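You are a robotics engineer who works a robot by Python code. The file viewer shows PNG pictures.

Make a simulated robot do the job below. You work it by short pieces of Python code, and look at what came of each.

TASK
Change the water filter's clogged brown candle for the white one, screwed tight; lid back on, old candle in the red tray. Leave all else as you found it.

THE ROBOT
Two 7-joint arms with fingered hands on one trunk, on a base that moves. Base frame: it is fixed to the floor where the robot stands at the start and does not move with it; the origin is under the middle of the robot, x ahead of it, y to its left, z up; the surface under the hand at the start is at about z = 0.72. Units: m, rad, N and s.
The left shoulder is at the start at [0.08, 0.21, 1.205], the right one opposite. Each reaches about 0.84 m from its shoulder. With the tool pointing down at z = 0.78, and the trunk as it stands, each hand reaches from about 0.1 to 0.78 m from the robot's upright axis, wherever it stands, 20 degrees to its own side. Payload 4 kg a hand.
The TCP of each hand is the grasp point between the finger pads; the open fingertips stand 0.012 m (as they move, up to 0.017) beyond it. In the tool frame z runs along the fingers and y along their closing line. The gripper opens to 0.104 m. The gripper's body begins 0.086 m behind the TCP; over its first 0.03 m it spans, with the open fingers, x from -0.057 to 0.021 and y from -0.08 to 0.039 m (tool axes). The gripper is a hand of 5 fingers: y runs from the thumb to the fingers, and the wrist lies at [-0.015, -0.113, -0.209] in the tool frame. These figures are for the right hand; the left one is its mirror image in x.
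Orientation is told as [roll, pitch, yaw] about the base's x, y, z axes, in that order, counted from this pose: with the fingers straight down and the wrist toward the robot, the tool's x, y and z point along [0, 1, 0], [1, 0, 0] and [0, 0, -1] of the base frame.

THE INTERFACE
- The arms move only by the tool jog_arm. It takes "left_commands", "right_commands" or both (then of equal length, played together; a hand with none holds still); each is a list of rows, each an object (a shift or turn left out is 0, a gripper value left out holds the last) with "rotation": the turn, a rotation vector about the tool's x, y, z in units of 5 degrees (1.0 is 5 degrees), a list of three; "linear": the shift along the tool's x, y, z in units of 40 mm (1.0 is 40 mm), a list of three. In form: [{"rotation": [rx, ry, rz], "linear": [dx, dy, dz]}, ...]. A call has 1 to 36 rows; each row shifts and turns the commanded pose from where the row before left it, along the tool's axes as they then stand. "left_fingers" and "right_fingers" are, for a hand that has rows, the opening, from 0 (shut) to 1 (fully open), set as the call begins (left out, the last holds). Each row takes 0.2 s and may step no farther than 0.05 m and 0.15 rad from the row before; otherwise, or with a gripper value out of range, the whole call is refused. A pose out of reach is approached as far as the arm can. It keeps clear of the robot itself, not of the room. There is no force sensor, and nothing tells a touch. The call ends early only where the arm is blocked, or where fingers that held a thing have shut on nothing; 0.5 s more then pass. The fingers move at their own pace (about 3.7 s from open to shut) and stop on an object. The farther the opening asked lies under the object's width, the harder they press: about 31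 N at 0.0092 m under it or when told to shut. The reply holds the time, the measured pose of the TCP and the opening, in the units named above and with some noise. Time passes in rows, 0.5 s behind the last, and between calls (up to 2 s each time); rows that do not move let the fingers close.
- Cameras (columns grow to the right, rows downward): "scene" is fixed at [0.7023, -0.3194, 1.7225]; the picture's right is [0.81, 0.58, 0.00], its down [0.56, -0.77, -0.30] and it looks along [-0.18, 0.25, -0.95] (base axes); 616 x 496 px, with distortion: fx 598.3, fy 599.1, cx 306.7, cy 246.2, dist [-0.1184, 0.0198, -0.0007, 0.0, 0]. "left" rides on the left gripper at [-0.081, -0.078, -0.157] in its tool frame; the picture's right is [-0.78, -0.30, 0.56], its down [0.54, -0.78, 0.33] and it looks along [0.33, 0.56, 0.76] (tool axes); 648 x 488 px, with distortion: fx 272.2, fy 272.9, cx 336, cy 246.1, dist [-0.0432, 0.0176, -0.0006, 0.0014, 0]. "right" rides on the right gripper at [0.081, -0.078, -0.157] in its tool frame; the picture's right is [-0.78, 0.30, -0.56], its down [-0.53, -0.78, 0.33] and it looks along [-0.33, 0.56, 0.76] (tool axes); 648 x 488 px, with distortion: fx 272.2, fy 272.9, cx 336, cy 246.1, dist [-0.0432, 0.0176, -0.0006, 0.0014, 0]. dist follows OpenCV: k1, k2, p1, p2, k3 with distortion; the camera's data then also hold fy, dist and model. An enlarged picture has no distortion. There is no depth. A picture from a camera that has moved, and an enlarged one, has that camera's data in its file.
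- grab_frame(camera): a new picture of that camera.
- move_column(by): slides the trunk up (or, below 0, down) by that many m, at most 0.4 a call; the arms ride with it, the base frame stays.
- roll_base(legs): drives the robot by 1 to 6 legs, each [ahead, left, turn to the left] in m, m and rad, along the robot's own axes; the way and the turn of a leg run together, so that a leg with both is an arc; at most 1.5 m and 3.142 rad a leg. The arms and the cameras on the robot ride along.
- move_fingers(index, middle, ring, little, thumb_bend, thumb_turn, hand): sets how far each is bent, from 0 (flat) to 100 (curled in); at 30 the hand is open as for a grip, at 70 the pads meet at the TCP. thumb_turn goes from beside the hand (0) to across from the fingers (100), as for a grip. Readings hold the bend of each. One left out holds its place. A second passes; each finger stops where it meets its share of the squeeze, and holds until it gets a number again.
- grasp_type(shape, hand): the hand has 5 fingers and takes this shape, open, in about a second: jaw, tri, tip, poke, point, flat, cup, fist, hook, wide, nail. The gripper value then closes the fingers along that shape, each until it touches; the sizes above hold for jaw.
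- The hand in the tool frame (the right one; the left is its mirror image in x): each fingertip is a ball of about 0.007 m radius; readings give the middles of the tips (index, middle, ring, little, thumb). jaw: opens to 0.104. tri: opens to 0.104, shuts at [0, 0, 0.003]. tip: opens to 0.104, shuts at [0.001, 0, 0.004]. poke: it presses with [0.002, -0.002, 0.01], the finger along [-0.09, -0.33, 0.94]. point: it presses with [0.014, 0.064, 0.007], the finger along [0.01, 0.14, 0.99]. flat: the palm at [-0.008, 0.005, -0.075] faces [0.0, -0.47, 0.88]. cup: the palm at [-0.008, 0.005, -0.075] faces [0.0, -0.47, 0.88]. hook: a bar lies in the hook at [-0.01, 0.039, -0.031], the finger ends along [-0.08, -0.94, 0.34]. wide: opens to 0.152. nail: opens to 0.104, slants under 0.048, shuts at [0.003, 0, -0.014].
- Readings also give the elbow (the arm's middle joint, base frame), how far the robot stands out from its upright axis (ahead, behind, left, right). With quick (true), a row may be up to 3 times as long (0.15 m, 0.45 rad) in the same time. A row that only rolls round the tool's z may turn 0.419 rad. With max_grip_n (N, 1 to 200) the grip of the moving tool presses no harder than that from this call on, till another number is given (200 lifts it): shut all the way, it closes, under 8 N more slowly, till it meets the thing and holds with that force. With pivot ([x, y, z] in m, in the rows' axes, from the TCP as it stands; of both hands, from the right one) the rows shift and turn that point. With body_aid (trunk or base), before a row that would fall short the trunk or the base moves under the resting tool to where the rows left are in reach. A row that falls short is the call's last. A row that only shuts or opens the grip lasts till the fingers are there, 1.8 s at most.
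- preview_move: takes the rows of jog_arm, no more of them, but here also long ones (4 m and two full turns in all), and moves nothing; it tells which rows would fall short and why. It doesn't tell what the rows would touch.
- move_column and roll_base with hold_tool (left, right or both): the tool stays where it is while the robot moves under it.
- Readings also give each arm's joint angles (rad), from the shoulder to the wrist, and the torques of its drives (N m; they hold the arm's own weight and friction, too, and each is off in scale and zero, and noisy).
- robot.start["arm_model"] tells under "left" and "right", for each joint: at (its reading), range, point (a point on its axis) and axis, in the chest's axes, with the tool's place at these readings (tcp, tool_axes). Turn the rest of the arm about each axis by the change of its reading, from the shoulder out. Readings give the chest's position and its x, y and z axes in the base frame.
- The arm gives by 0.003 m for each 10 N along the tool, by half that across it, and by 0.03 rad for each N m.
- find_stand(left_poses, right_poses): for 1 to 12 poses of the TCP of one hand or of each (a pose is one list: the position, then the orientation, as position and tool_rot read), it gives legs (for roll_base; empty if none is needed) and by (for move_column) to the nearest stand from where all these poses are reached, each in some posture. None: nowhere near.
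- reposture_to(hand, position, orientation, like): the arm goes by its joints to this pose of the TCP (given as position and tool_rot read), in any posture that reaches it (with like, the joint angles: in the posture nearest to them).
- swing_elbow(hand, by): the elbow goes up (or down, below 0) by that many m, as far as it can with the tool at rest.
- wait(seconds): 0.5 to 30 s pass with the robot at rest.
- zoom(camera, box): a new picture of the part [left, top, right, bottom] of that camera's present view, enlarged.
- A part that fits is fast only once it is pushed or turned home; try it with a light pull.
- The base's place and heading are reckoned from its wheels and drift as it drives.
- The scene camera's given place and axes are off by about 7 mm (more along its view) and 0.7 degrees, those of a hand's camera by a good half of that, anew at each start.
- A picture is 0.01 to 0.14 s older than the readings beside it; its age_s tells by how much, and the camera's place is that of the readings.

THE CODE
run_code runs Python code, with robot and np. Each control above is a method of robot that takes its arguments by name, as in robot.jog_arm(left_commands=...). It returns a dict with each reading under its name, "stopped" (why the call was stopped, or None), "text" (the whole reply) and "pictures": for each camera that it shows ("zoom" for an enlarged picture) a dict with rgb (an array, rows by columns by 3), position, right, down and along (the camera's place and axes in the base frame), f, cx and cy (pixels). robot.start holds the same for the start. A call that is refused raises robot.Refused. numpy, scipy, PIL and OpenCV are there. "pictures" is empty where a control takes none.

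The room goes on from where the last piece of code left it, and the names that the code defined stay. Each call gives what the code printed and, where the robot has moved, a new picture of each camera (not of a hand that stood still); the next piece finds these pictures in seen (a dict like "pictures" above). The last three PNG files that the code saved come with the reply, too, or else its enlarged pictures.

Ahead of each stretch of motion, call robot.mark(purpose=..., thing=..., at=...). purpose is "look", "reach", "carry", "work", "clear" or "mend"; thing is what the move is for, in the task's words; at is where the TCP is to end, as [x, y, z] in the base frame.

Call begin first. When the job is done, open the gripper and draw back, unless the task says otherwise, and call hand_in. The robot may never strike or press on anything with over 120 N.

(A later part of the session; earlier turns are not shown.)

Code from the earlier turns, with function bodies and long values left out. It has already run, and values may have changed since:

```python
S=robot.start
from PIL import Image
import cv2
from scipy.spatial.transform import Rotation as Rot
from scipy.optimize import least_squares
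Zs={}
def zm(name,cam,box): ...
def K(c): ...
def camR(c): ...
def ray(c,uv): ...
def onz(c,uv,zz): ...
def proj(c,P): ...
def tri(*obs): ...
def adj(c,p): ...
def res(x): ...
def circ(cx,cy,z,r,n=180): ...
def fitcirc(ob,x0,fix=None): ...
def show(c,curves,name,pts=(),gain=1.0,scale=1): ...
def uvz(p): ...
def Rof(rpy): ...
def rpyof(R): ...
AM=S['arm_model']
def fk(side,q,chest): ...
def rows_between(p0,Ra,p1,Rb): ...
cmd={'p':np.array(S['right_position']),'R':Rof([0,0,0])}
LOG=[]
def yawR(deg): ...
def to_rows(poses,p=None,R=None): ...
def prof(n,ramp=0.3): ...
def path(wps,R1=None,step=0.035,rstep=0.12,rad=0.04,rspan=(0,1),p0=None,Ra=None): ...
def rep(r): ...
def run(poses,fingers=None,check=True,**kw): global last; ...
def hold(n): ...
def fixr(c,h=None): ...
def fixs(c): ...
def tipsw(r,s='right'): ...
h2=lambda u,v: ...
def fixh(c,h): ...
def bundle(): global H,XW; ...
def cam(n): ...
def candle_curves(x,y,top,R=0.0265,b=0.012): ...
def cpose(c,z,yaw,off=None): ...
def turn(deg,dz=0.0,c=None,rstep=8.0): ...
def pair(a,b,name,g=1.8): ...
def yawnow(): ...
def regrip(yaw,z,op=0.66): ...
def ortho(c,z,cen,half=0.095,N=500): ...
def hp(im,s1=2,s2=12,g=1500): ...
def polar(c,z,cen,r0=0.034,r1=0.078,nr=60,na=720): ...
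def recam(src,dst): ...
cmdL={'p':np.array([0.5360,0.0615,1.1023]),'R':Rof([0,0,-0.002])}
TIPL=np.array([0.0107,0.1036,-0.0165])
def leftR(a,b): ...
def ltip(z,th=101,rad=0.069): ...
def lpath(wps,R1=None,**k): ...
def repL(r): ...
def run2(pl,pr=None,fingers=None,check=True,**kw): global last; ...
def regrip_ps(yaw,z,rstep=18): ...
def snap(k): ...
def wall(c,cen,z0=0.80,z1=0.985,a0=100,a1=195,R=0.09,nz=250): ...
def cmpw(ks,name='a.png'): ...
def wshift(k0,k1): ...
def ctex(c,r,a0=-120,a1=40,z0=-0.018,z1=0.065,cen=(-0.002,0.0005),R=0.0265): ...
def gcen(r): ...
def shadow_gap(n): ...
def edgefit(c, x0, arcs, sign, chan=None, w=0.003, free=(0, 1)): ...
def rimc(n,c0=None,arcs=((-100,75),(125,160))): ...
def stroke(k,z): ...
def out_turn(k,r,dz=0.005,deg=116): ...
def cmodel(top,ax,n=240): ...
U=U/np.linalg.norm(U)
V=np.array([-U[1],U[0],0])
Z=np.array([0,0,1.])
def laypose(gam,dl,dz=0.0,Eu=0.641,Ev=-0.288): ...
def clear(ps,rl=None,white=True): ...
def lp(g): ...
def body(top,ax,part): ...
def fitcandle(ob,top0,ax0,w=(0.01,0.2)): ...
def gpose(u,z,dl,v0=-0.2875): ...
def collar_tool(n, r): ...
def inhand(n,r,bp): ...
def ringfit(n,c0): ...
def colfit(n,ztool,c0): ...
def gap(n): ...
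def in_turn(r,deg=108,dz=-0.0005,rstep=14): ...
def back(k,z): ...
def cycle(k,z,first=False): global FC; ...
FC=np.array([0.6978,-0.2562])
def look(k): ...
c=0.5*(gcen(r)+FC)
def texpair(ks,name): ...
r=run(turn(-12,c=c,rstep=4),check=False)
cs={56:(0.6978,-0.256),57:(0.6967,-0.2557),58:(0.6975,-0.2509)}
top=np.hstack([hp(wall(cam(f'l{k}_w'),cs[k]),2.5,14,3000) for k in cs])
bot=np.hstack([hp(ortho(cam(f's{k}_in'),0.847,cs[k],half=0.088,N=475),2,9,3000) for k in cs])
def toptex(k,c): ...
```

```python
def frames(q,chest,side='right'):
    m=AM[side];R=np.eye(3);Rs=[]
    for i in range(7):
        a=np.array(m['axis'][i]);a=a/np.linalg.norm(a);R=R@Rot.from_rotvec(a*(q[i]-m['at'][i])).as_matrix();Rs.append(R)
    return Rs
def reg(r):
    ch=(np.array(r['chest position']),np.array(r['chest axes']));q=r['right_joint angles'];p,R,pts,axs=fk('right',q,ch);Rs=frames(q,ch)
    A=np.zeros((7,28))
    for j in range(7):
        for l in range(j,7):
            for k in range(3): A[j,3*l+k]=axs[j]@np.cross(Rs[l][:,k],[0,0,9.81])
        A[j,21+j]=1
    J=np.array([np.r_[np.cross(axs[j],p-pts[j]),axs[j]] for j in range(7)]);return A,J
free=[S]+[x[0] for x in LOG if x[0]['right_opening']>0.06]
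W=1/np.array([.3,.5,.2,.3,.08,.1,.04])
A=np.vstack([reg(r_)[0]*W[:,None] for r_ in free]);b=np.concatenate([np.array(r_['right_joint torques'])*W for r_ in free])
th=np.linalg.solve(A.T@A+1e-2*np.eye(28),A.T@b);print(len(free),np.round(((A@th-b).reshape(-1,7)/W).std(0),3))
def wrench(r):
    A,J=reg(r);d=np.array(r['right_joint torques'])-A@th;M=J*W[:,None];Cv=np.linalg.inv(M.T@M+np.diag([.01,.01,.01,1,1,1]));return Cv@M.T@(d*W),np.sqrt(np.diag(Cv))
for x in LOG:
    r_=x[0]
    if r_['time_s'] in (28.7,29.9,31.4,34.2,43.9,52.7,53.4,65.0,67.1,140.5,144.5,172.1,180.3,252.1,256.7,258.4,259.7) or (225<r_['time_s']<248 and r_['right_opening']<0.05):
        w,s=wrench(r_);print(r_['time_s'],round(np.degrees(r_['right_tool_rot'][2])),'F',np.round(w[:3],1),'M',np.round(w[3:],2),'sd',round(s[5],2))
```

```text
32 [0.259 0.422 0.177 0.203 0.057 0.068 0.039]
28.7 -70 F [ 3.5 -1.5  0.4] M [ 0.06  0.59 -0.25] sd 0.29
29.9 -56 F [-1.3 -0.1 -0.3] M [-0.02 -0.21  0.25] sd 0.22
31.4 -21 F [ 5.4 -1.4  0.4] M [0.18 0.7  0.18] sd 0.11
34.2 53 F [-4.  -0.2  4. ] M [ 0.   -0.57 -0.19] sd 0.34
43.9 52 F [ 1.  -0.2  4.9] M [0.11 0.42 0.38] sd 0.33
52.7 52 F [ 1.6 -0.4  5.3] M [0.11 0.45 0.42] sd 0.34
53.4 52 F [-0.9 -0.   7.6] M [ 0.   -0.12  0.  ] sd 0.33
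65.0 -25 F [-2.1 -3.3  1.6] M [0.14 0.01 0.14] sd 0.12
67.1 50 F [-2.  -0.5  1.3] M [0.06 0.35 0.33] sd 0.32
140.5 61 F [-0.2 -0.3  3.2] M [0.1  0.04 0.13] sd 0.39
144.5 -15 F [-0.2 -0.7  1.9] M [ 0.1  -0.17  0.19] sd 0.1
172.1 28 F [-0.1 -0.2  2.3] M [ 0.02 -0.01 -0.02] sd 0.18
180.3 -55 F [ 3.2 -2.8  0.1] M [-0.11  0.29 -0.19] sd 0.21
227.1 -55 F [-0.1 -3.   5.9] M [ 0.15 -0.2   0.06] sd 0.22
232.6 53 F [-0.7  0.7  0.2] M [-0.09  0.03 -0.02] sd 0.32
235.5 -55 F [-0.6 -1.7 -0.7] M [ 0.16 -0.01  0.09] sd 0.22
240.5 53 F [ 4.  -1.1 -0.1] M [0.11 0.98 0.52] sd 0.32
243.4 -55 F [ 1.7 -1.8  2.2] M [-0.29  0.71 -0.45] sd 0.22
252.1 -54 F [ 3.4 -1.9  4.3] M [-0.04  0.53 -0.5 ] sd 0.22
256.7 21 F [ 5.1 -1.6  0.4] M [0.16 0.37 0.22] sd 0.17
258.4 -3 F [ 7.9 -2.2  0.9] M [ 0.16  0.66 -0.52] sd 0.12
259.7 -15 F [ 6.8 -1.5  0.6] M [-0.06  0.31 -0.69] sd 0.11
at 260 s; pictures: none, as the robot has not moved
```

```python
def facets(n,c0,zc,a0,a1,R=0.0262):
    c=cam(n);g=c['rgb'].astype(np.float32);b=g[...,2]-g[...,0];x=np.array(c0,float);w=0.005
    an=np.radians(np.arange(a0,a1,0.25))
    for it in range(3):
        rr=R+np.linspace(-w,w,161);P=np.c_[(x[0]+np.outer(np.cos(an),rr)).ravel(),(x[1]+np.outer(np.sin(an),rr)).ravel(),np.full(len(an)*161,zc)]
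        uv=proj(c,P).astype(np.float32).reshape(len(an),161,2);v=cv2.GaussianBlur(cv2.remap(b,uv[...,0],uv[...,1],cv2.INTER_CUBIC),(0,0),1.5)
        re=[]
        for row in v:
            t=0.5*(row.max()+row[:10].mean());i=max(1,int(np.argmax(row>t)));re.append(np.interp(t,row[i-1:i+1],rr[i-1:i+1]) if row.max()>12 else np.nan)
        re=np.array(re);ok=~np.isnan(re);Q=np.c_[x[0]+re*np.cos(an),x[1]+re*np.sin(an)][ok]
        s=least_squares(lambda p:np.hypot(*(Q-p).T)-R,x,loss='soft_l1',f_scale=0.0002);x=s.x;w=0.002
    a=np.arctan2(*(Q-x).T[::-1])%(2*np.pi);e=s.fun;k=np.abs(e)<0.0004;a,e=a[k],e[k];e=e-np.polyval(np.polyfit(a,e,4),a)
    out=[]
    for N in (24,28,32,36,40,48):
        z_=(e*np.exp(1j*N*a)).mean()*2;out.append((N,round(abs(z_)*1e6),round(np.degrees(np.angle(z_))/N,1)))
    print(n,np.round(x,4),len(a),out)
facets('r45_col',(0.6944,-0.2604),0.872,125,225);facets('r46_col',(0.6947,-0.26),0.872,125,225);facets('r47_col',(0.696,-0.2587),0.8715,125,225)
facets('r53_col',(0.6993,-0.2554),0.869,125,225);facets('r54_col',(0.6986,-0.2557),0.8685,125,225)
facets('r55_c',(0.6979,-0.2559),0.868,20,105)
facets('r56_c',cs[56],0.868,95,215);facets('r57_c',cs[57],0.868,105,205);facets('r57_col',cs[57],0.868,105,205);facets('r58_col',cs[58],0.868,72,112)
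```

```text
r45_col [ 0.6953 -0.2591] 296 [(24, 5, np.float64(2.7)), (28, 11, np.float64(3.0)), (32, 7, np.float64(-4.3)), (36, 24, np.float64(-1.8)), (40, 29, np.float64(-3.5)), (48, 3, np.float64(1.0))]
r46_col [ 0.695  -0.2592] 298 [(24, 15, np.float64(3.9)), (28, 14, np.float64(4.8)), (32, 14, np.float64(-4.3)), (36, 37, np.float64(-1.9)), (40, 23, np.float64(-2.7)), (48, 11, np.float64(1.3))]
r47_col [ 0.6971 -0.259 ] 294 [(24, 3, np.float64(-6.5)), (28, 13, np.float64(5.7)), (32, 11, np.float64(-5.4)), (36, 28, np.float64(-1.1)), (40, 19, np.float64(-2.8)), (48, 11, np.float64(2.2))]
r53_col [ 0.6998 -0.2534] 296 [(24, 3, np.float64(0.8)), (28, 6, np.float64(5.0)), (32, 10, np.float64(-5.0)), (36, 29, np.float64(0.6)), (40, 22, np.float64(-1.6)), (48, 7, np.float64(3.7))]
r54_col [ 0.6986 -0.2557] 299 [(24, 7, np.float64(3.0)), (28, 5, np.float64(5.9)), (32, 14, np.float64(-3.8)), (36, 33, np.float64(-0.9)), (40, 26, np.float64(-2.4)), (48, 2, np.float64(0.6))]
r55_c [ 0.6971 -0.2573] 321 [(24, 7, np.float64(4.4)), (28, 8, np.float64(2.8)), (32, 7, np.float64(-4.7)), (36, 17, np.float64(-1.9)), (40, 19, np.float64(4.3)), (48, 10, np.float64(-1.6))]
r56_c [ 0.6974 -0.2558] 405 [(24, 3, np.float64(6.9)), (28, 5, np.float64(-5.7)), (32, 2, np.float64(-3.9)), (36, 24, np.float64(-3.1)), (40, 24, np.float64(2.7)), (48, 11, np.float64(-3.5))]
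r57_c [ 0.6969 -0.2566] 380 [(24, 3, np.float64(5.3)), (28, 4, np.float64(-5.9)), (32, 2, np.float64(-3.4)), (36, 18, np.float64(-0.3)), (40, 20, np.float64(-3.7)), (48, 9, np.float64(-0.4))]
r57_col [ 0.6969 -0.2566] 377 [(24, 2, np.float64(5.7)), (28, 3, np.float64(-5.0)), (32, 7, np.float64(-2.3)), (36, 21, np.float64(-0.6)), (40, 15, np.float64(-3.1)), (48, 4, np.float64(-1.4))]
r58_col [ 0.6983 -0.2518] 124 [(24, 8, np.float64(6.0)), (28, 12, np.float64(3.6)), (32, 20, np.float64(2.3)), (36, 25, np.float64(1.5)), (40, 23, np.float64(1.1)), (48, 3, np.float64(2.6))]
at 260 s; pictures: none, as the robot has not moved
```

```python
import inspect
def facets(n,c0,zc,a0,a1,R=0.0262,Ns=(37,38,39)):
    c=cam(n);g=c['rgb'].astype(np.float32);b=g[...,2]-g[...,0];x=np.array(c0,float);w=0.005
    an=np.radians(np.arange(a0,a1,0.25))
    for it in range(3):
        rr=R+np.linspace(-w,w,161);P=np.c_[(x[0]+np.outer(np.cos(an),rr)).ravel(),(x[1]+np.outer(np.sin(an),rr)).ravel(),np.full(len(an)*161,zc)]
        uv=proj(c,P).astype(np.float32).reshape(len(an),161,2);v=cv2.GaussianBlur(cv2.remap(b,uv[...,0],uv[...,1],cv2.INTER_CUBIC),(0,0),1.5)
        re=[]
        for row in v:
            t=0.5*(row.max()+row[:10].mean());i=max(1,int(np.argmax(row>t)));re.append(np.interp(t,row[i-1:i+1],rr[i-1:i+1]) if row.max()>12 else np.nan)
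        re=np.array(re);ok=~np.isnan(re);Q=np.c_[x[0]+re*np.cos(an),x[1]+re*np.sin(an)][ok]
        s=least_squares(lambda p:np.hypot(*(Q-p).T)-R,x,loss='soft_l1',f_scale=0.0002);x=s.x;w=0.002
    a=np.arctan2(*(Q-x).T[::-1])%(2*np.pi);e=s.fun;k=np.abs(e)<0.0004;a,e=a[k],e[k];e=e-np.polyval(np.polyfit(a,e,4 if a1-a0>60 else 2),a)
    print(n,[(N,round(abs(z_)*1e6),round(float(np.degrees(np.angle(z_))/N),1)) for N in Ns for z_ in [(e*np.exp(1j*N*a)).mean()*2]])
facets('r53_col',(0.6993,-0.2554),0.869,125,225);facets('r54_col',(0.6986,-0.2557),0.8685,125,225)
facets('r55_c',(0.6979,-0.2559),0.868,20,105)
facets('r56_c',cs[56],0.868,95,215);facets('r57_c',cs[57],0.868,105,205);facets('r57_col',cs[57],0.868,105,205);facets('r58_col',cs[58],0.868,72,112)
A={k:hp(wall(cam(f'l{k}_w'),cs[k]),2.5,14,3000).astype(float) for k in cs}
for k,x0 in ((56,323),(57,315),(58,193)):
    w_=np.clip(60-A[k][104:124,x0-22:x0+22],0,None).sum(0);print(k,100+0.2*(x0-22+(w_*np.arange(44)).sum()/w_.sum()))
```

```text
r53_col [(37, 34, 4.9), (38, 35, -0.6), (39, 30, 3.6)]
r54_col [(37, 41, 3.6), (38, 42, -1.6), (39, 36, 2.6)]
r55_c [(37, 25, -0.3), (38, 29, 1.3), (39, 26, 2.8)]
r56_c [(37, 32, 0.9), (38, 35, 4.7), (39, 33, -1.0)]
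r57_c [(37, 26, 3.7), (38, 29, -2.0), (39, 27, 1.8)]
r57_col [(37, 29, 3.6), (38, 30, -2.0), (39, 25, 2.0)]
r58_col [(37, 28, 4.1), (38, 29, -3.3), (39, 28, -1.1)]
56 164.56428277999777
57 163.77185609109065
58 138.53098965746275
at 260 s; pictures: none, as the robot has not moved
```

```python
FC=np.array([0.6975,-0.2515])
print('knob',tri((cam('s9_full'),(162,405.5)),(cam('l21_w'),(566,135))),onz(cam('s9_full'),(162,405.5),0.765))
tipnow=cmdL['p']+cmdL['R']@TIPL
pr=hold(2)+path([np.r_[cmd['p'][:2]+[-0.001,0.002],1.0]],step=0.022)
pl=[(cmdL['p'].copy(),cmdL['R'].copy())]*2+lpath([tipnow+0.036*Z],step=0.012)
robot.mark(purpose='clear',thing='the white candle and the chamber',at=pr[-1][0].tolist())
r=run2(pl,pr,fingers=0.68)
KN=np.array([0.4905,-0.4048])
p1,R1=cpose(KN,0.795,0,off=np.array([-0.001,-0.001,0]))
pr=path([cmd['p']+0.045*Z,np.r_[p1[:2]+[0.004,0.003],1.04],p1],R1,step=0.042,rad=[0.03,0.07])
pl=lpath([tipnow+0.10*V-0.008*U+0.085*Z,tipnow+0.19*V-0.018*U+0.095*Z],step=0.03,rad=0.05)
robot.mark(purpose='reach',thing="the water filter's lid",at=[*p1[:2],0.76])
r=run2(pl,pr,fingers=0.55);r59=r
zm('r59_knob','right',[230,230,390,350]);zm('s59_in','scene',[230,300,440,496]);zm('l59_w','left',[280,110,470,310])
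c_=rimc('s59_in',arcs=((-180,180),));print(c_)
show(cam('r59_knob'),[circ(*KN,0.763,0.016,400),circ(*KN,0.752,0.016,400)],'a.png',pts=tipsw(r),gain=2.5,scale=2)
show(cam('s59_in'),[circ(*c_[0],0.989,0.091,600)]+candle_curves(*c_[0],0.968)[:1],'b.png');show(cam('l59_w'),[],'c.png',gain=2,scale=2)
```

```text
knob (array([ 0.48896769, -0.40475295,  0.76156947]), [0.0011, 0.0011]) [ 0.4908028  -0.40441371  0.765     ]
t 262.2 stopped None pos [ 0.6957 -0.2548  1.0033] rot [  0.1   0.1 -16.5] open 0.0699
  err mm [-1.7 -2.5  3.3] deg [0.14 0.08 0.5 ] elbow [0.3204, -0.3886, 1.232] chest [0.0035, -0.0021, 1.2052]
  q [0.571, 1.651, -1.67, 1.044, 1.203, -1.073, 0.892] tau [-0.27, 16.05, 4.49, -1.3, -0.54, 0.65, -0.15]
  bend [42.0, 43.0, 43.0, 45.0, 44.0, 99.0] tips [[0.0063, 0.0429, 0.004], [-0.0109, 0.0417, 0.0043], [-0.0267, 0.0436, -0.0003], [-0.0417, 0.041, -0.0122], [-0.0004, -0.0433, 0.0029]]
L err mm [0.9 1.5 2. ] deg [ 0.1  -0.13  0.12] elbow [0.3179, 0.1449, 1.0331] q [-0.257, 1.033, 0.019, 0.682, 0.956, -1.199, -1.108] tau [-0.24, 17.24, 0.36, 5.51, 1.05, 0.37, -0.03] bend [0.0, 0.0, 1.0, 0.0, 32.0, 0.0]
  tips r,ang,z [(0.0727, 122.4, 1.0174), (0.0591, 103.7, 1.0171), (0.0728, 87.1, 1.0138), (0.1048, 80.2, 1.018), (0.1245, 130.1, 1.0247)]
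t 265.8 stopped None pos [ 0.491  -0.4066  0.7985] rot [0.1 0.1 0.3] open 0.0569
  err mm [-0.5 -2.8  3.5] deg [0.11 0.11 0.29] elbow [0.1038, -0.4942, 1.1132] chest [0.0037, -0.0019, 1.2051]
  q [1.424, 1.23, -1.937, 1.494, 1.019, -0.574, 0.339] tau [-0.11, 11.76, 5.08, 1.71, 0.04, 0.94, -0.17]
  bend [48.0, 48.0, 48.0, 49.0, 49.0, 100.0] tips [[0.0058, 0.0361, 0.0043], [-0.0115, 0.0348, 0.0035], [-0.0267, 0.0363, -0.0004], [-0.0415, 0.0381, -0.0124], [0.0007, -0.0363, 0.0028]]
L err mm [-1.3  3.1  0.8] deg [-0.01 -0.17  0.23] elbow [0.2864, 0.219, 0.9851] q [0.044, 0.817, 0.091, 1.288, 1.014, -1.71, -0.97] tau [-0.3, 14.01, -0.02, 4.66, 1.0, 0.49, -0.03] bend [0.0, 0.0, 0.0, 0.0, 32.0, 0.0]
  tips r,ang,z [(0.2652, 115.4, 1.0754), (0.2519, 110.7, 1.075), (0.2609, 105.7, 1.0731), (0.2873, 101.5, 1.0759), (0.3143, 119.6, 1.0826)]
(array([ 0.69717323, -0.25084233]), np.float64(0.00025))
at 266 s; pictures: scene, right, left, a.png, b.png, c.png
```

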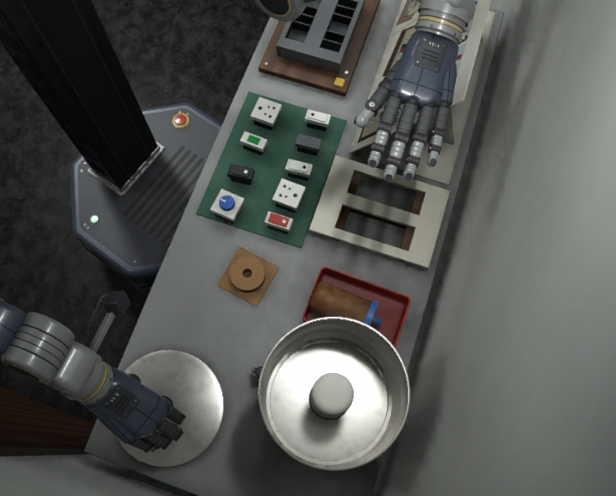

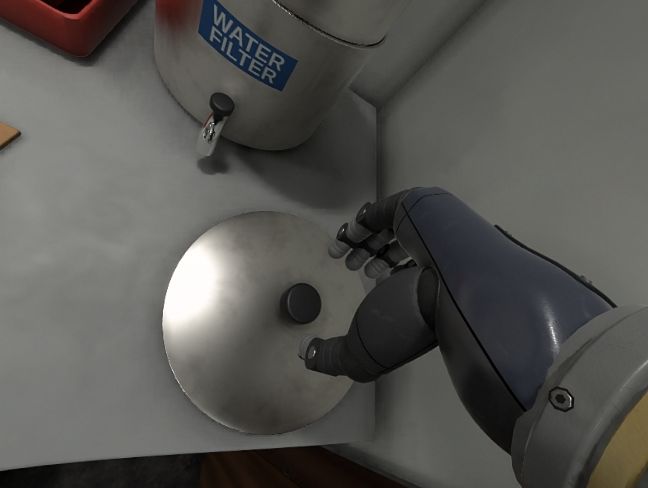

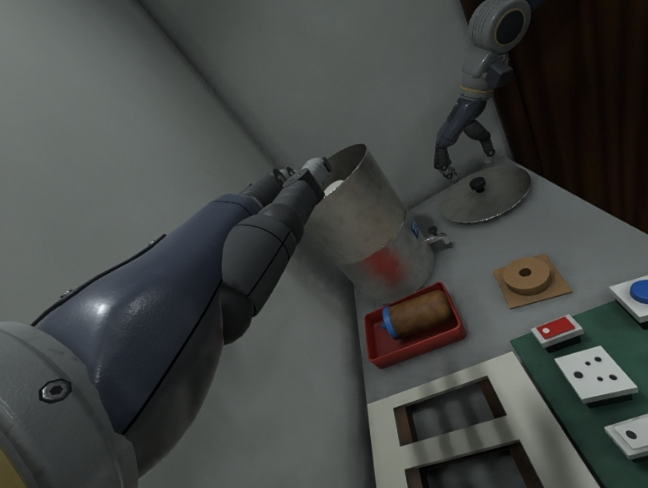

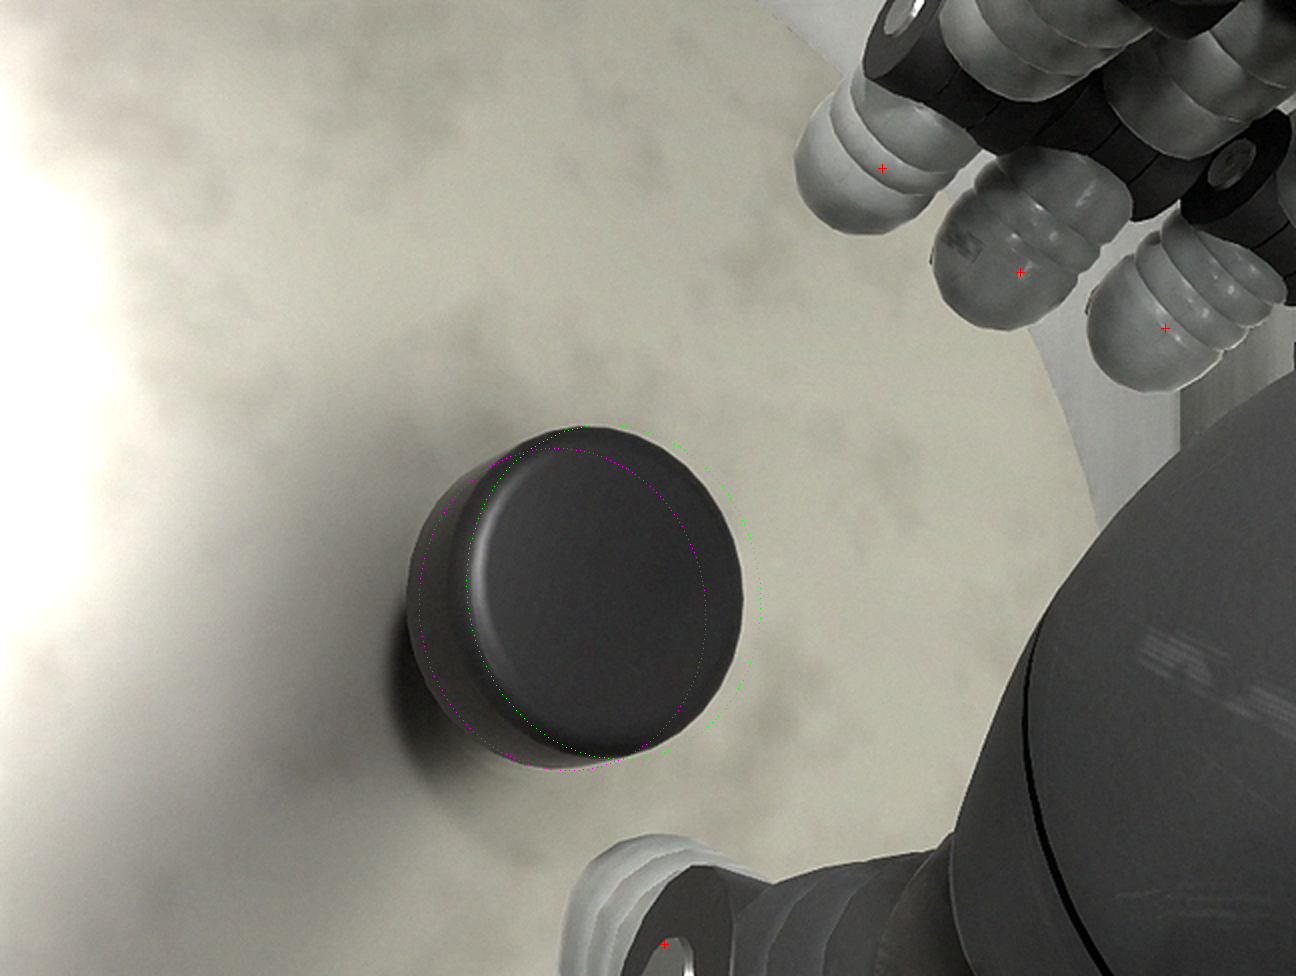

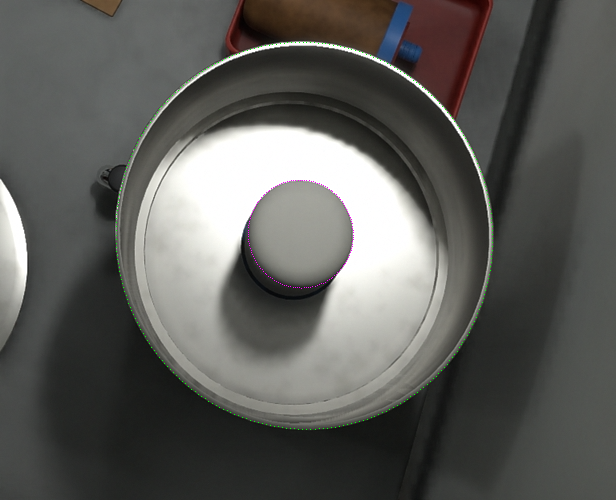

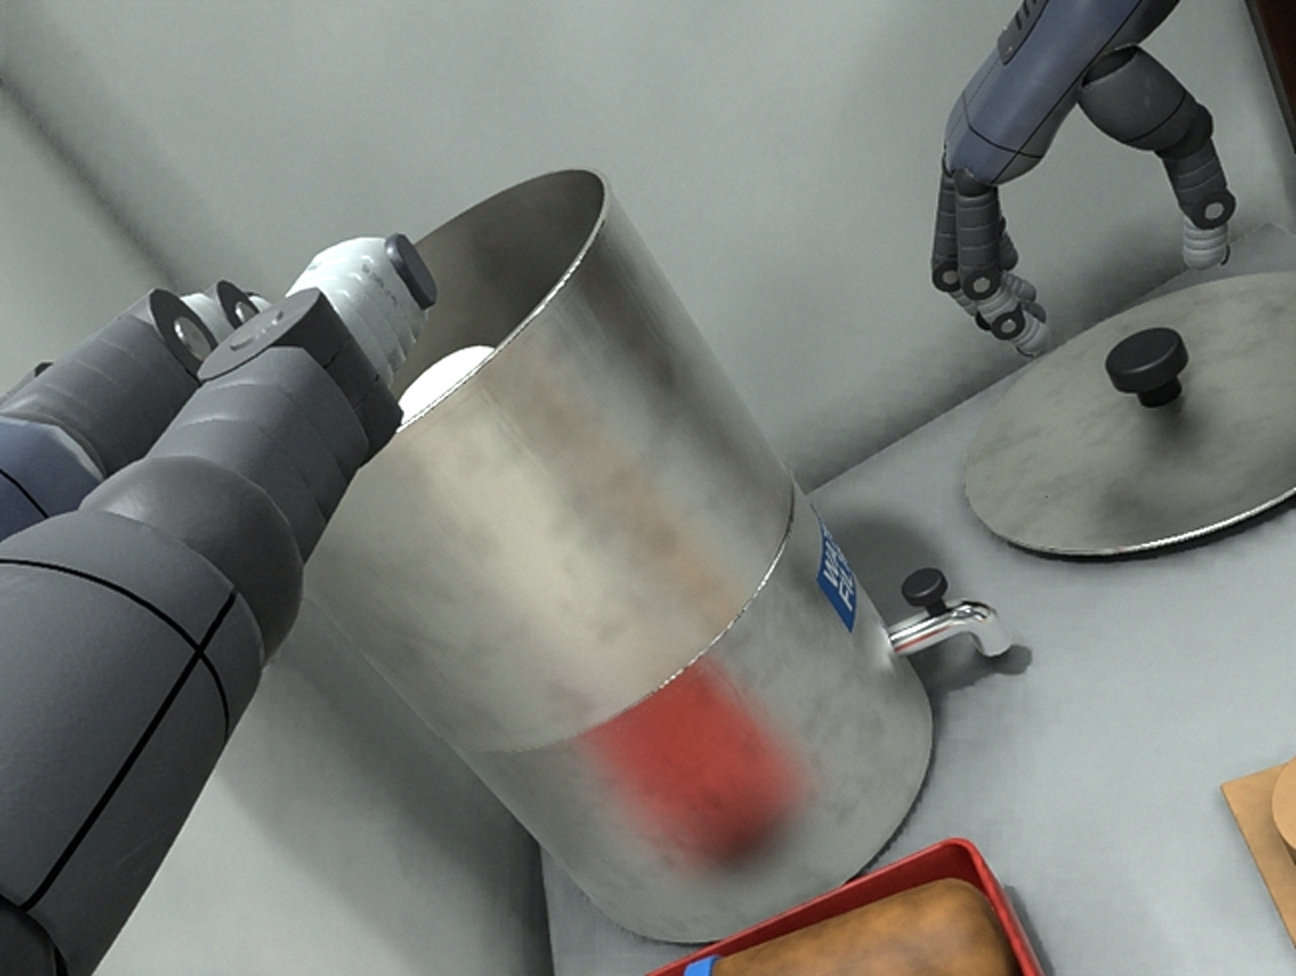

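```python
zm('r59_seam','right',[240,0,420,110]);show(cam('r59_seam'),[],'a.png',gain=2.5,scale=2)
for n,c0 in (('s6_in',(0.6986,-0.27)),('s41_in',(0.6939,-0.261)),('s59_in',(0.6972,-0.2508))):
    c1=edgefit(cam(n),(*c0,0.989,0.0911),((-180,180),),-1,w=0.003,free=(0,1,3))[0];x,e=edgefit(cam(n),(*c0,0.847,0.0845),((-70,0),(170,260)),+1,w=0.002,free=(0,1,3));print(n,np.round(c1,4),np.round((x[:2]-c1[:2])*1000,1),x[3],e)
print(onz(cam('r59_knob'),h2(606,590),0.765),onz(cam('r59_knob'),h2(606,590),0.764))
```

```text
s6_in [ 0.6983 -0.27    0.989   0.0914] [0.1 0.3] 0.08471168331967038 4.442560920746297e-05
s41_in [ 0.6939 -0.261   0.989   0.0914] [0.  0.4] 0.08472130509698396 5.247273151572085e-05
s59_in [ 0.6971 -0.2508  0.989   0.0914] [0.1 0.3] 0.08471034784940416 3.709339022273106e-05
[ 0.48882989 -0.40281624  0.765     ] [ 0.48921966 -0.40321596  0.764     ]
at 266 s; pictures: a.png
```

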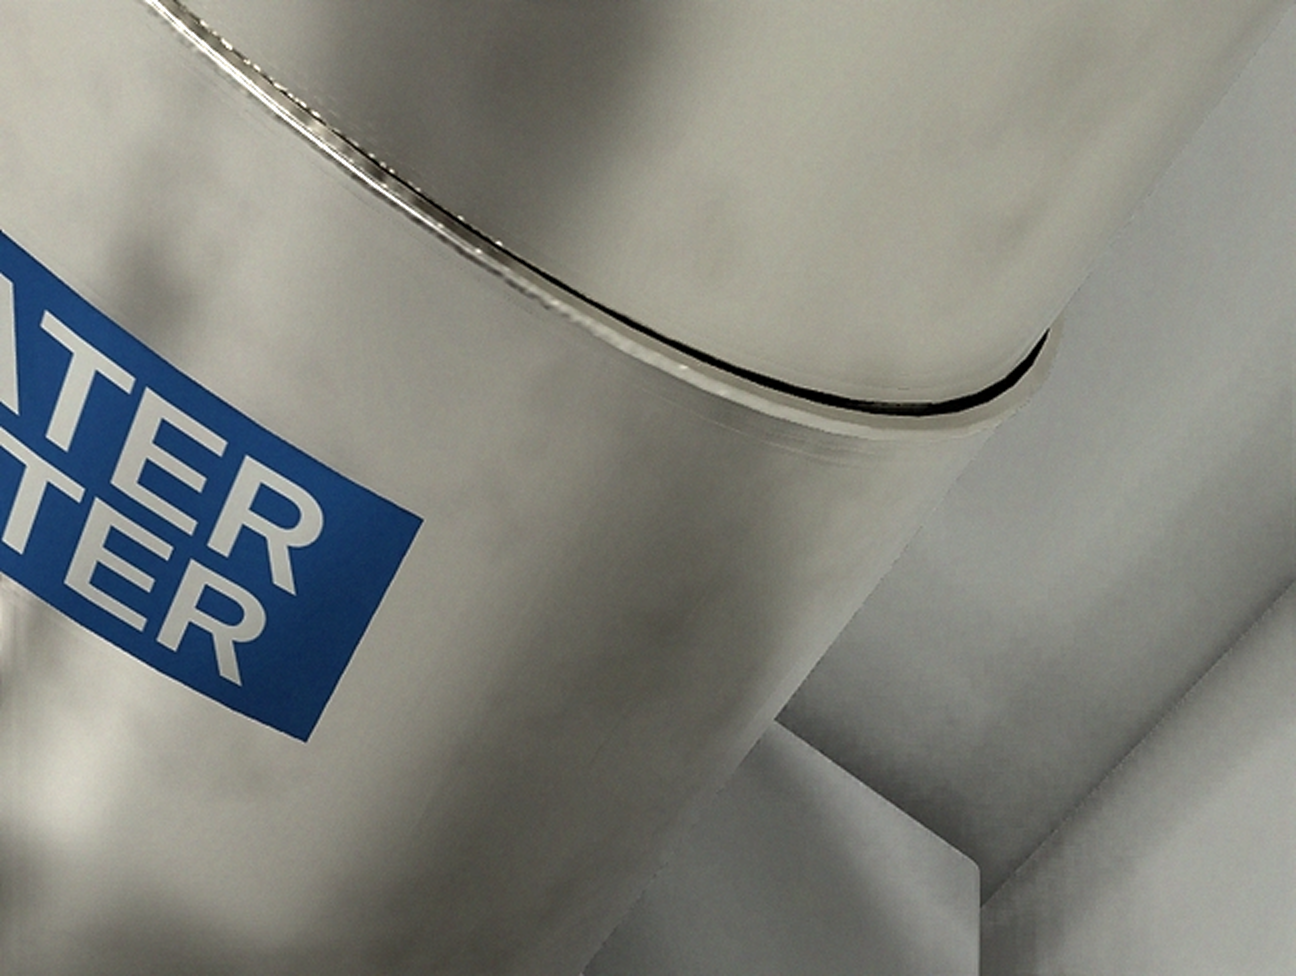

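```python
FC=np.array([0.6972,-0.2508])
cmd['p']=cmd['p']+[-0.0008,-0.0024,0.0032];cmd['R']=Rot.from_euler('z',0.3,degrees=True).as_matrix()@cmd['R']
r=run(path([[0.4912,-0.4030,0.7595]],step=0.014),fingers=0.45,check=False)
zm('r60_knob','right',[260,230,420,350])
kn=onz(cam('r60_knob'),(0,0),0.765)
show(cam('r60_knob'),[],'a.png',gain=2.5,pts=tipsw(r));pair('r4_knob','r60_knob','a.png',2.5)
```

```text
t 267.0 stopped None pos [ 0.4915 -0.4033  0.7598] rot [0.1 0.1 0.3] open 0.0466
  err mm [ 0.3 -0.3  0.3] deg [ 0.11  0.12 -0.01] elbow [0.108, -0.4866, 1.0931] chest [0.0037, -0.0019, 1.205]
  q [1.4, 1.152, -1.977, 1.41, 0.956, -0.51, 0.344] tau [-0.17, 12.27, 4.91, 1.78, 0.01, 0.93, -0.16]
  bend [52.0, 52.0, 52.0, 52.0, 52.0, 100.0] tips [[0.0062, 0.0303, 0.0046], [-0.0106, 0.0314, 0.0037], [-0.0266, 0.0309, 0.0009], [-0.0422, 0.0339, -0.0134], [-0.0006, -0.0302, 0.0035]]
at 267 s; pictures: scene, right, a.png
```

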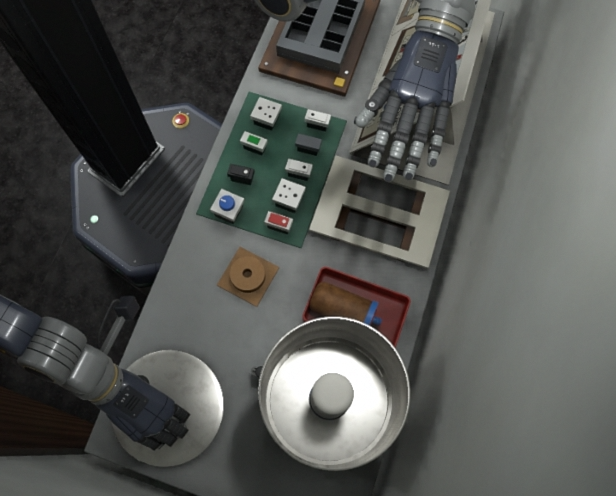

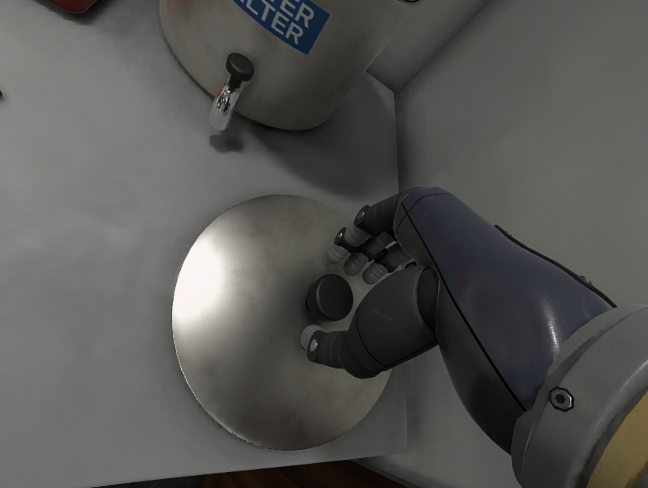

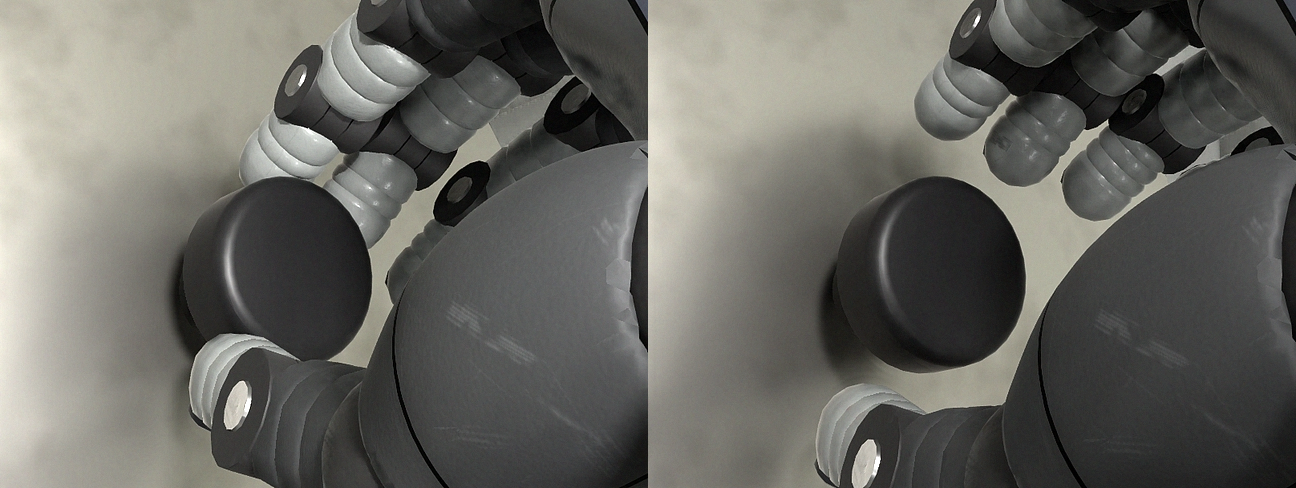

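```python
r=run(hold(1),fingers=0.0,max_grip_n=18,check=False)
t=np.array(r['right_fingertips']);assert t[4,1]<-0.017 and t[0,1]>0.013,t
tg=np.r_[FC+[0.0017,0.001],1.040]
robot.mark(purpose='carry',thing="the lid, back onto the water filter",at=[*tg[:2],1.021])
ps=path([np.r_[cmd['p'][:2]+[0.004,0.003],1.064],np.r_[tg[:2],1.064],tg],step=0.035,rad=[0.06,0.02])
print(len(ps),min(p[2] for p,_ in ps if np.hypot(*(p[:2]-FC))<0.2))
r=run(ps);r61=r
zm('s61_in','scene',[230,300,440,496]);zm('l61_w','left',[280,100,420,240]);zm('r61_lid','right',[150,180,420,470])
x,e=edgefit(cam('s61_in'),(*FC,r['right_position'][2]-0.029,0.0928),((-110,130),),-1,w=0.006);print('lid',x,e,'offset mm',(x[:2]-FC)*1000)
show(cam('s61_in'),[circ(*x,600)],'a.png');show(cam('l61_w'),[],'b.png',gain=2.2)
```

```text
t 268.9 stopped None pos [ 0.4919 -0.4034  0.7601] rot [0.1 0.  0.2] open 0.0201
  err mm [ 0.7 -0.4  0.6] deg [ 0.11  0.   -0.13] elbow [0.108, -0.4866, 1.0931] chest [0.0037, -0.002, 1.205]
  q [1.4, 1.152, -1.976, 1.412, 0.953, -0.508, 0.347] tau [0.17, 11.11, 4.57, 2.29, -0.19, 0.66, -0.1]
  bend [62.0, 63.0, 67.0, 68.0, 59.0, 100.0] tips [[0.0066, 0.0159, 0.0051], [-0.0119, 0.0172, 0.0039], [-0.0275, 0.0117, 0.0003], [-0.0429, 0.0133, -0.0121], [0.0, -0.022, 0.0032]]
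21 1.04
t 274.1 stopped None pos [ 0.7    -0.2498  1.0397] rot [0.  0.1 0.3] open 0.0194
  err mm [ 1.1  0.  -0.3] deg [-0.    0.11 -0.01] elbow [0.3129, -0.3987, 1.2387] chest [0.005, -0.0007, 1.2031]
  q [0.606, 1.689, -1.583, 0.993, 1.41, -1.03, 0.452] tau [0.11, 17.86, 5.5, -1.11, -0.35, 0.95, -0.07]
  bend [62.0, 62.0, 68.0, 68.0, 59.0, 100.0] tips [[0.0063, 0.0178, 0.0044], [-0.0119, 0.0172, 0.0039], [-0.0275, 0.0117, 0.0003], [-0.0429, 0.0133, -0.0121], [0.0, -0.022, 0.0032]]
lid [ 0.69879195 -0.25262479  1.0107      0.0928    ] 8.784636272229918e-05 offset mm [ 1.59194899 -1.8247913 ]
at 274 s; pictures: scene, right, a.png, b.png
```

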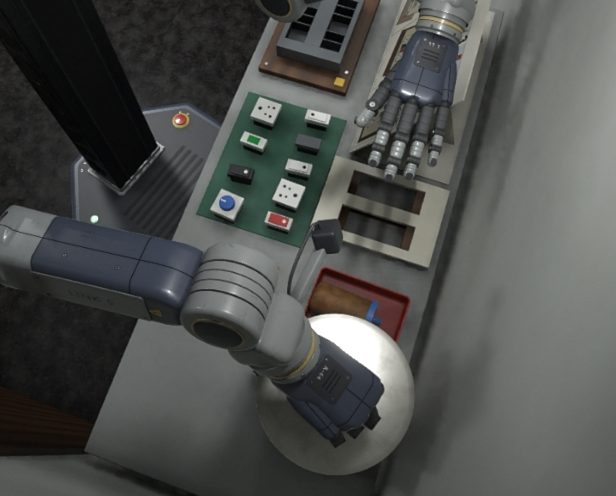

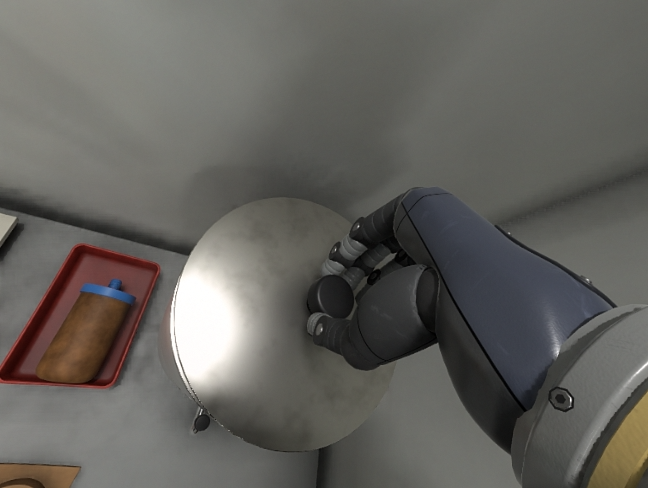

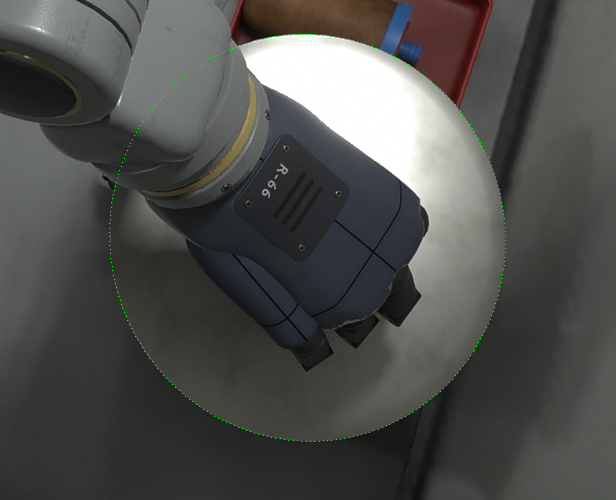

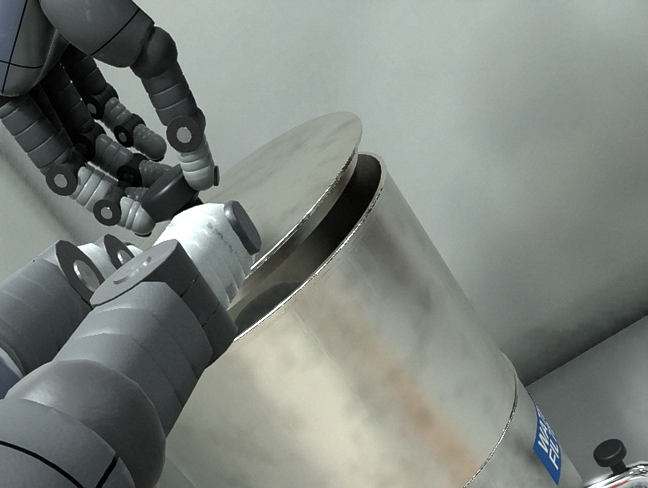

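```python
p=cmd['p']+[-0.0015,0.0016,0]
ps=[(np.r_[p[:2],z],cmd['R']) for z in (1.037,1.033,1.029,1.0255,1.0225,1.020)]
r=run(ps,check=False);r62=r
zm('s62_in','scene',[230,300,440,496]);zm('l62_w','left',[280,100,420,240])
x,e=edgefit(cam('s62_in'),(*FC,0.993,0.0928),((-110,130),),-1,w=0.005,free=(0,1,3));print('lid',x,e,'offset mm',(x[:2]-FC)*1000)
print('start',edgefit(cam('s_lid'),(0.6984,-0.268,0.993,0.0928),((-110,130),),-1,w=0.005,free=(0,1,3)),np.round(wrench(r)[0],1))
show(cam('l62_w'),[],'b.png',gain=2.2,scale=2)
```

```text
t 275.8 stopped None pos [ 0.6988 -0.2473  1.0222] rot [0.1 0.  0.3] open 0.0193
  err mm [1.4 0.9 2.2] deg [ 0.11  0.   -0.01] elbow [0.3157, -0.3991, 1.226] chest [0.0047, -0.0006, 1.2032]
  q [0.613, 1.655, -1.597, 1.014, 1.375, -1.0, 0.478] tau [-0.08, 16.33, 4.48, -0.96, -0.25, 0.62, -0.15]
  bend [62.0, 63.0, 68.0, 68.0, 59.0, 100.0] tips [[0.0054, 0.0162, 0.0037], [-0.0119, 0.0172, 0.0039], [-0.0275, 0.0117, 0.0003], [-0.0429, 0.0133, -0.0121], [0.0, -0.022, 0.0032]]
lid [ 0.69752289 -0.25077921  0.993       0.09290859] 6.146920854354504e-05 offset mm [0.32289339 0.02079064]
start (array([ 0.69831564, -0.26823914,  0.993     ,  0.09282683]), np.float64(4.964646464411526e-05)) [ 1.1  0.  -0.7 -0.   0.3  0. ]
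at 276 s; pictures: scene, right, b.png
```

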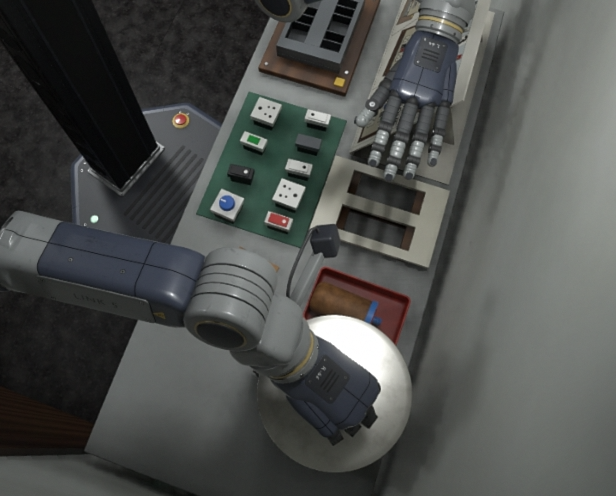

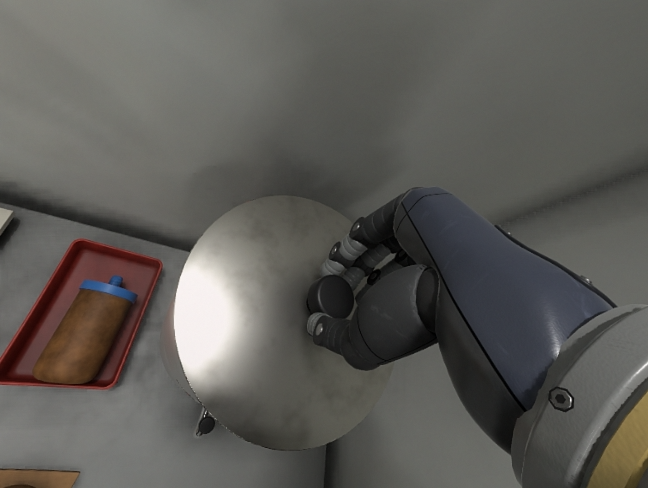

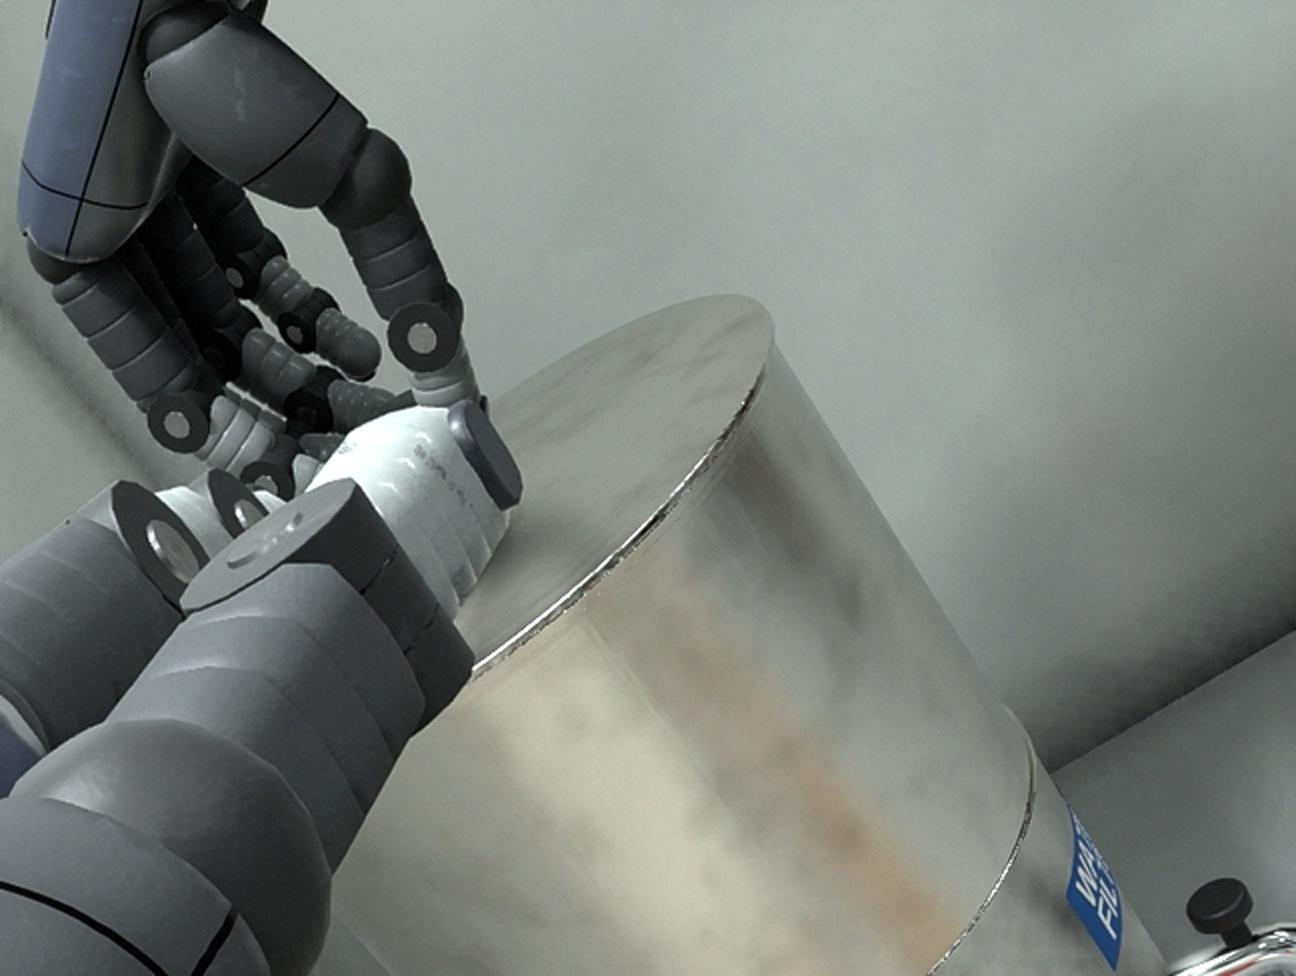

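```python
tg=cmd['p']+[-0.0005,-0.007,-0.001]
robot.mark(purpose='work',thing="press the lid home and centre the filter's upper chamber",at=tg.tolist())
r=run(path([tg],step=0.0025),check=False)
zm('s63_in','scene',[230,300,440,496]);zm('l63_w','left',[280,110,470,310])
x,e=edgefit(cam('s63_in'),(FC[0],FC[1]-0.004,0.993,0.0928),((-110,130),),-1,w=0.005,free=(0,1,3));print('lid',x,e,'offset mm',(x[:2]-FC)*1000,np.round(wrench(r)[0],1))
show(cam('l63_w'),[],'b.png',gain=2,scale=2)
```

```text
t 276.8 stopped None pos [ 0.6984 -0.2544  1.0223] rot [0.1 0.  0.3] open 0.0191
  err mm [1.5 0.8 3.3] deg [ 0.11  0.   -0.01] elbow [0.309, -0.4026, 1.226] chest [0.0037, 0.0005, 1.2023]
  q [0.627, 1.651, -1.59, 1.014, 1.377, -1.0, 0.463] tau [2.41, 15.39, 3.52, -1.98, -0.9, 0.19, -0.33]
  bend [62.0, 63.0, 68.0, 68.0, 59.0, 100.0] tips [[0.0079, 0.0165, 0.0062], [-0.0112, 0.0167, 0.0043], [-0.0275, 0.0117, 0.0003], [-0.0429, 0.0133, -0.0121], [0.0, -0.022, 0.0032]]
lid [ 0.69652416 -0.25414205  0.993       0.09288453] 6.571518091720574e-05 offset mm [-0.67584428 -3.34205128] [-0.5 -4.  -2.3  0.1 -0.1  0.2]
at 277 s; pictures: scene, right, b.png
```

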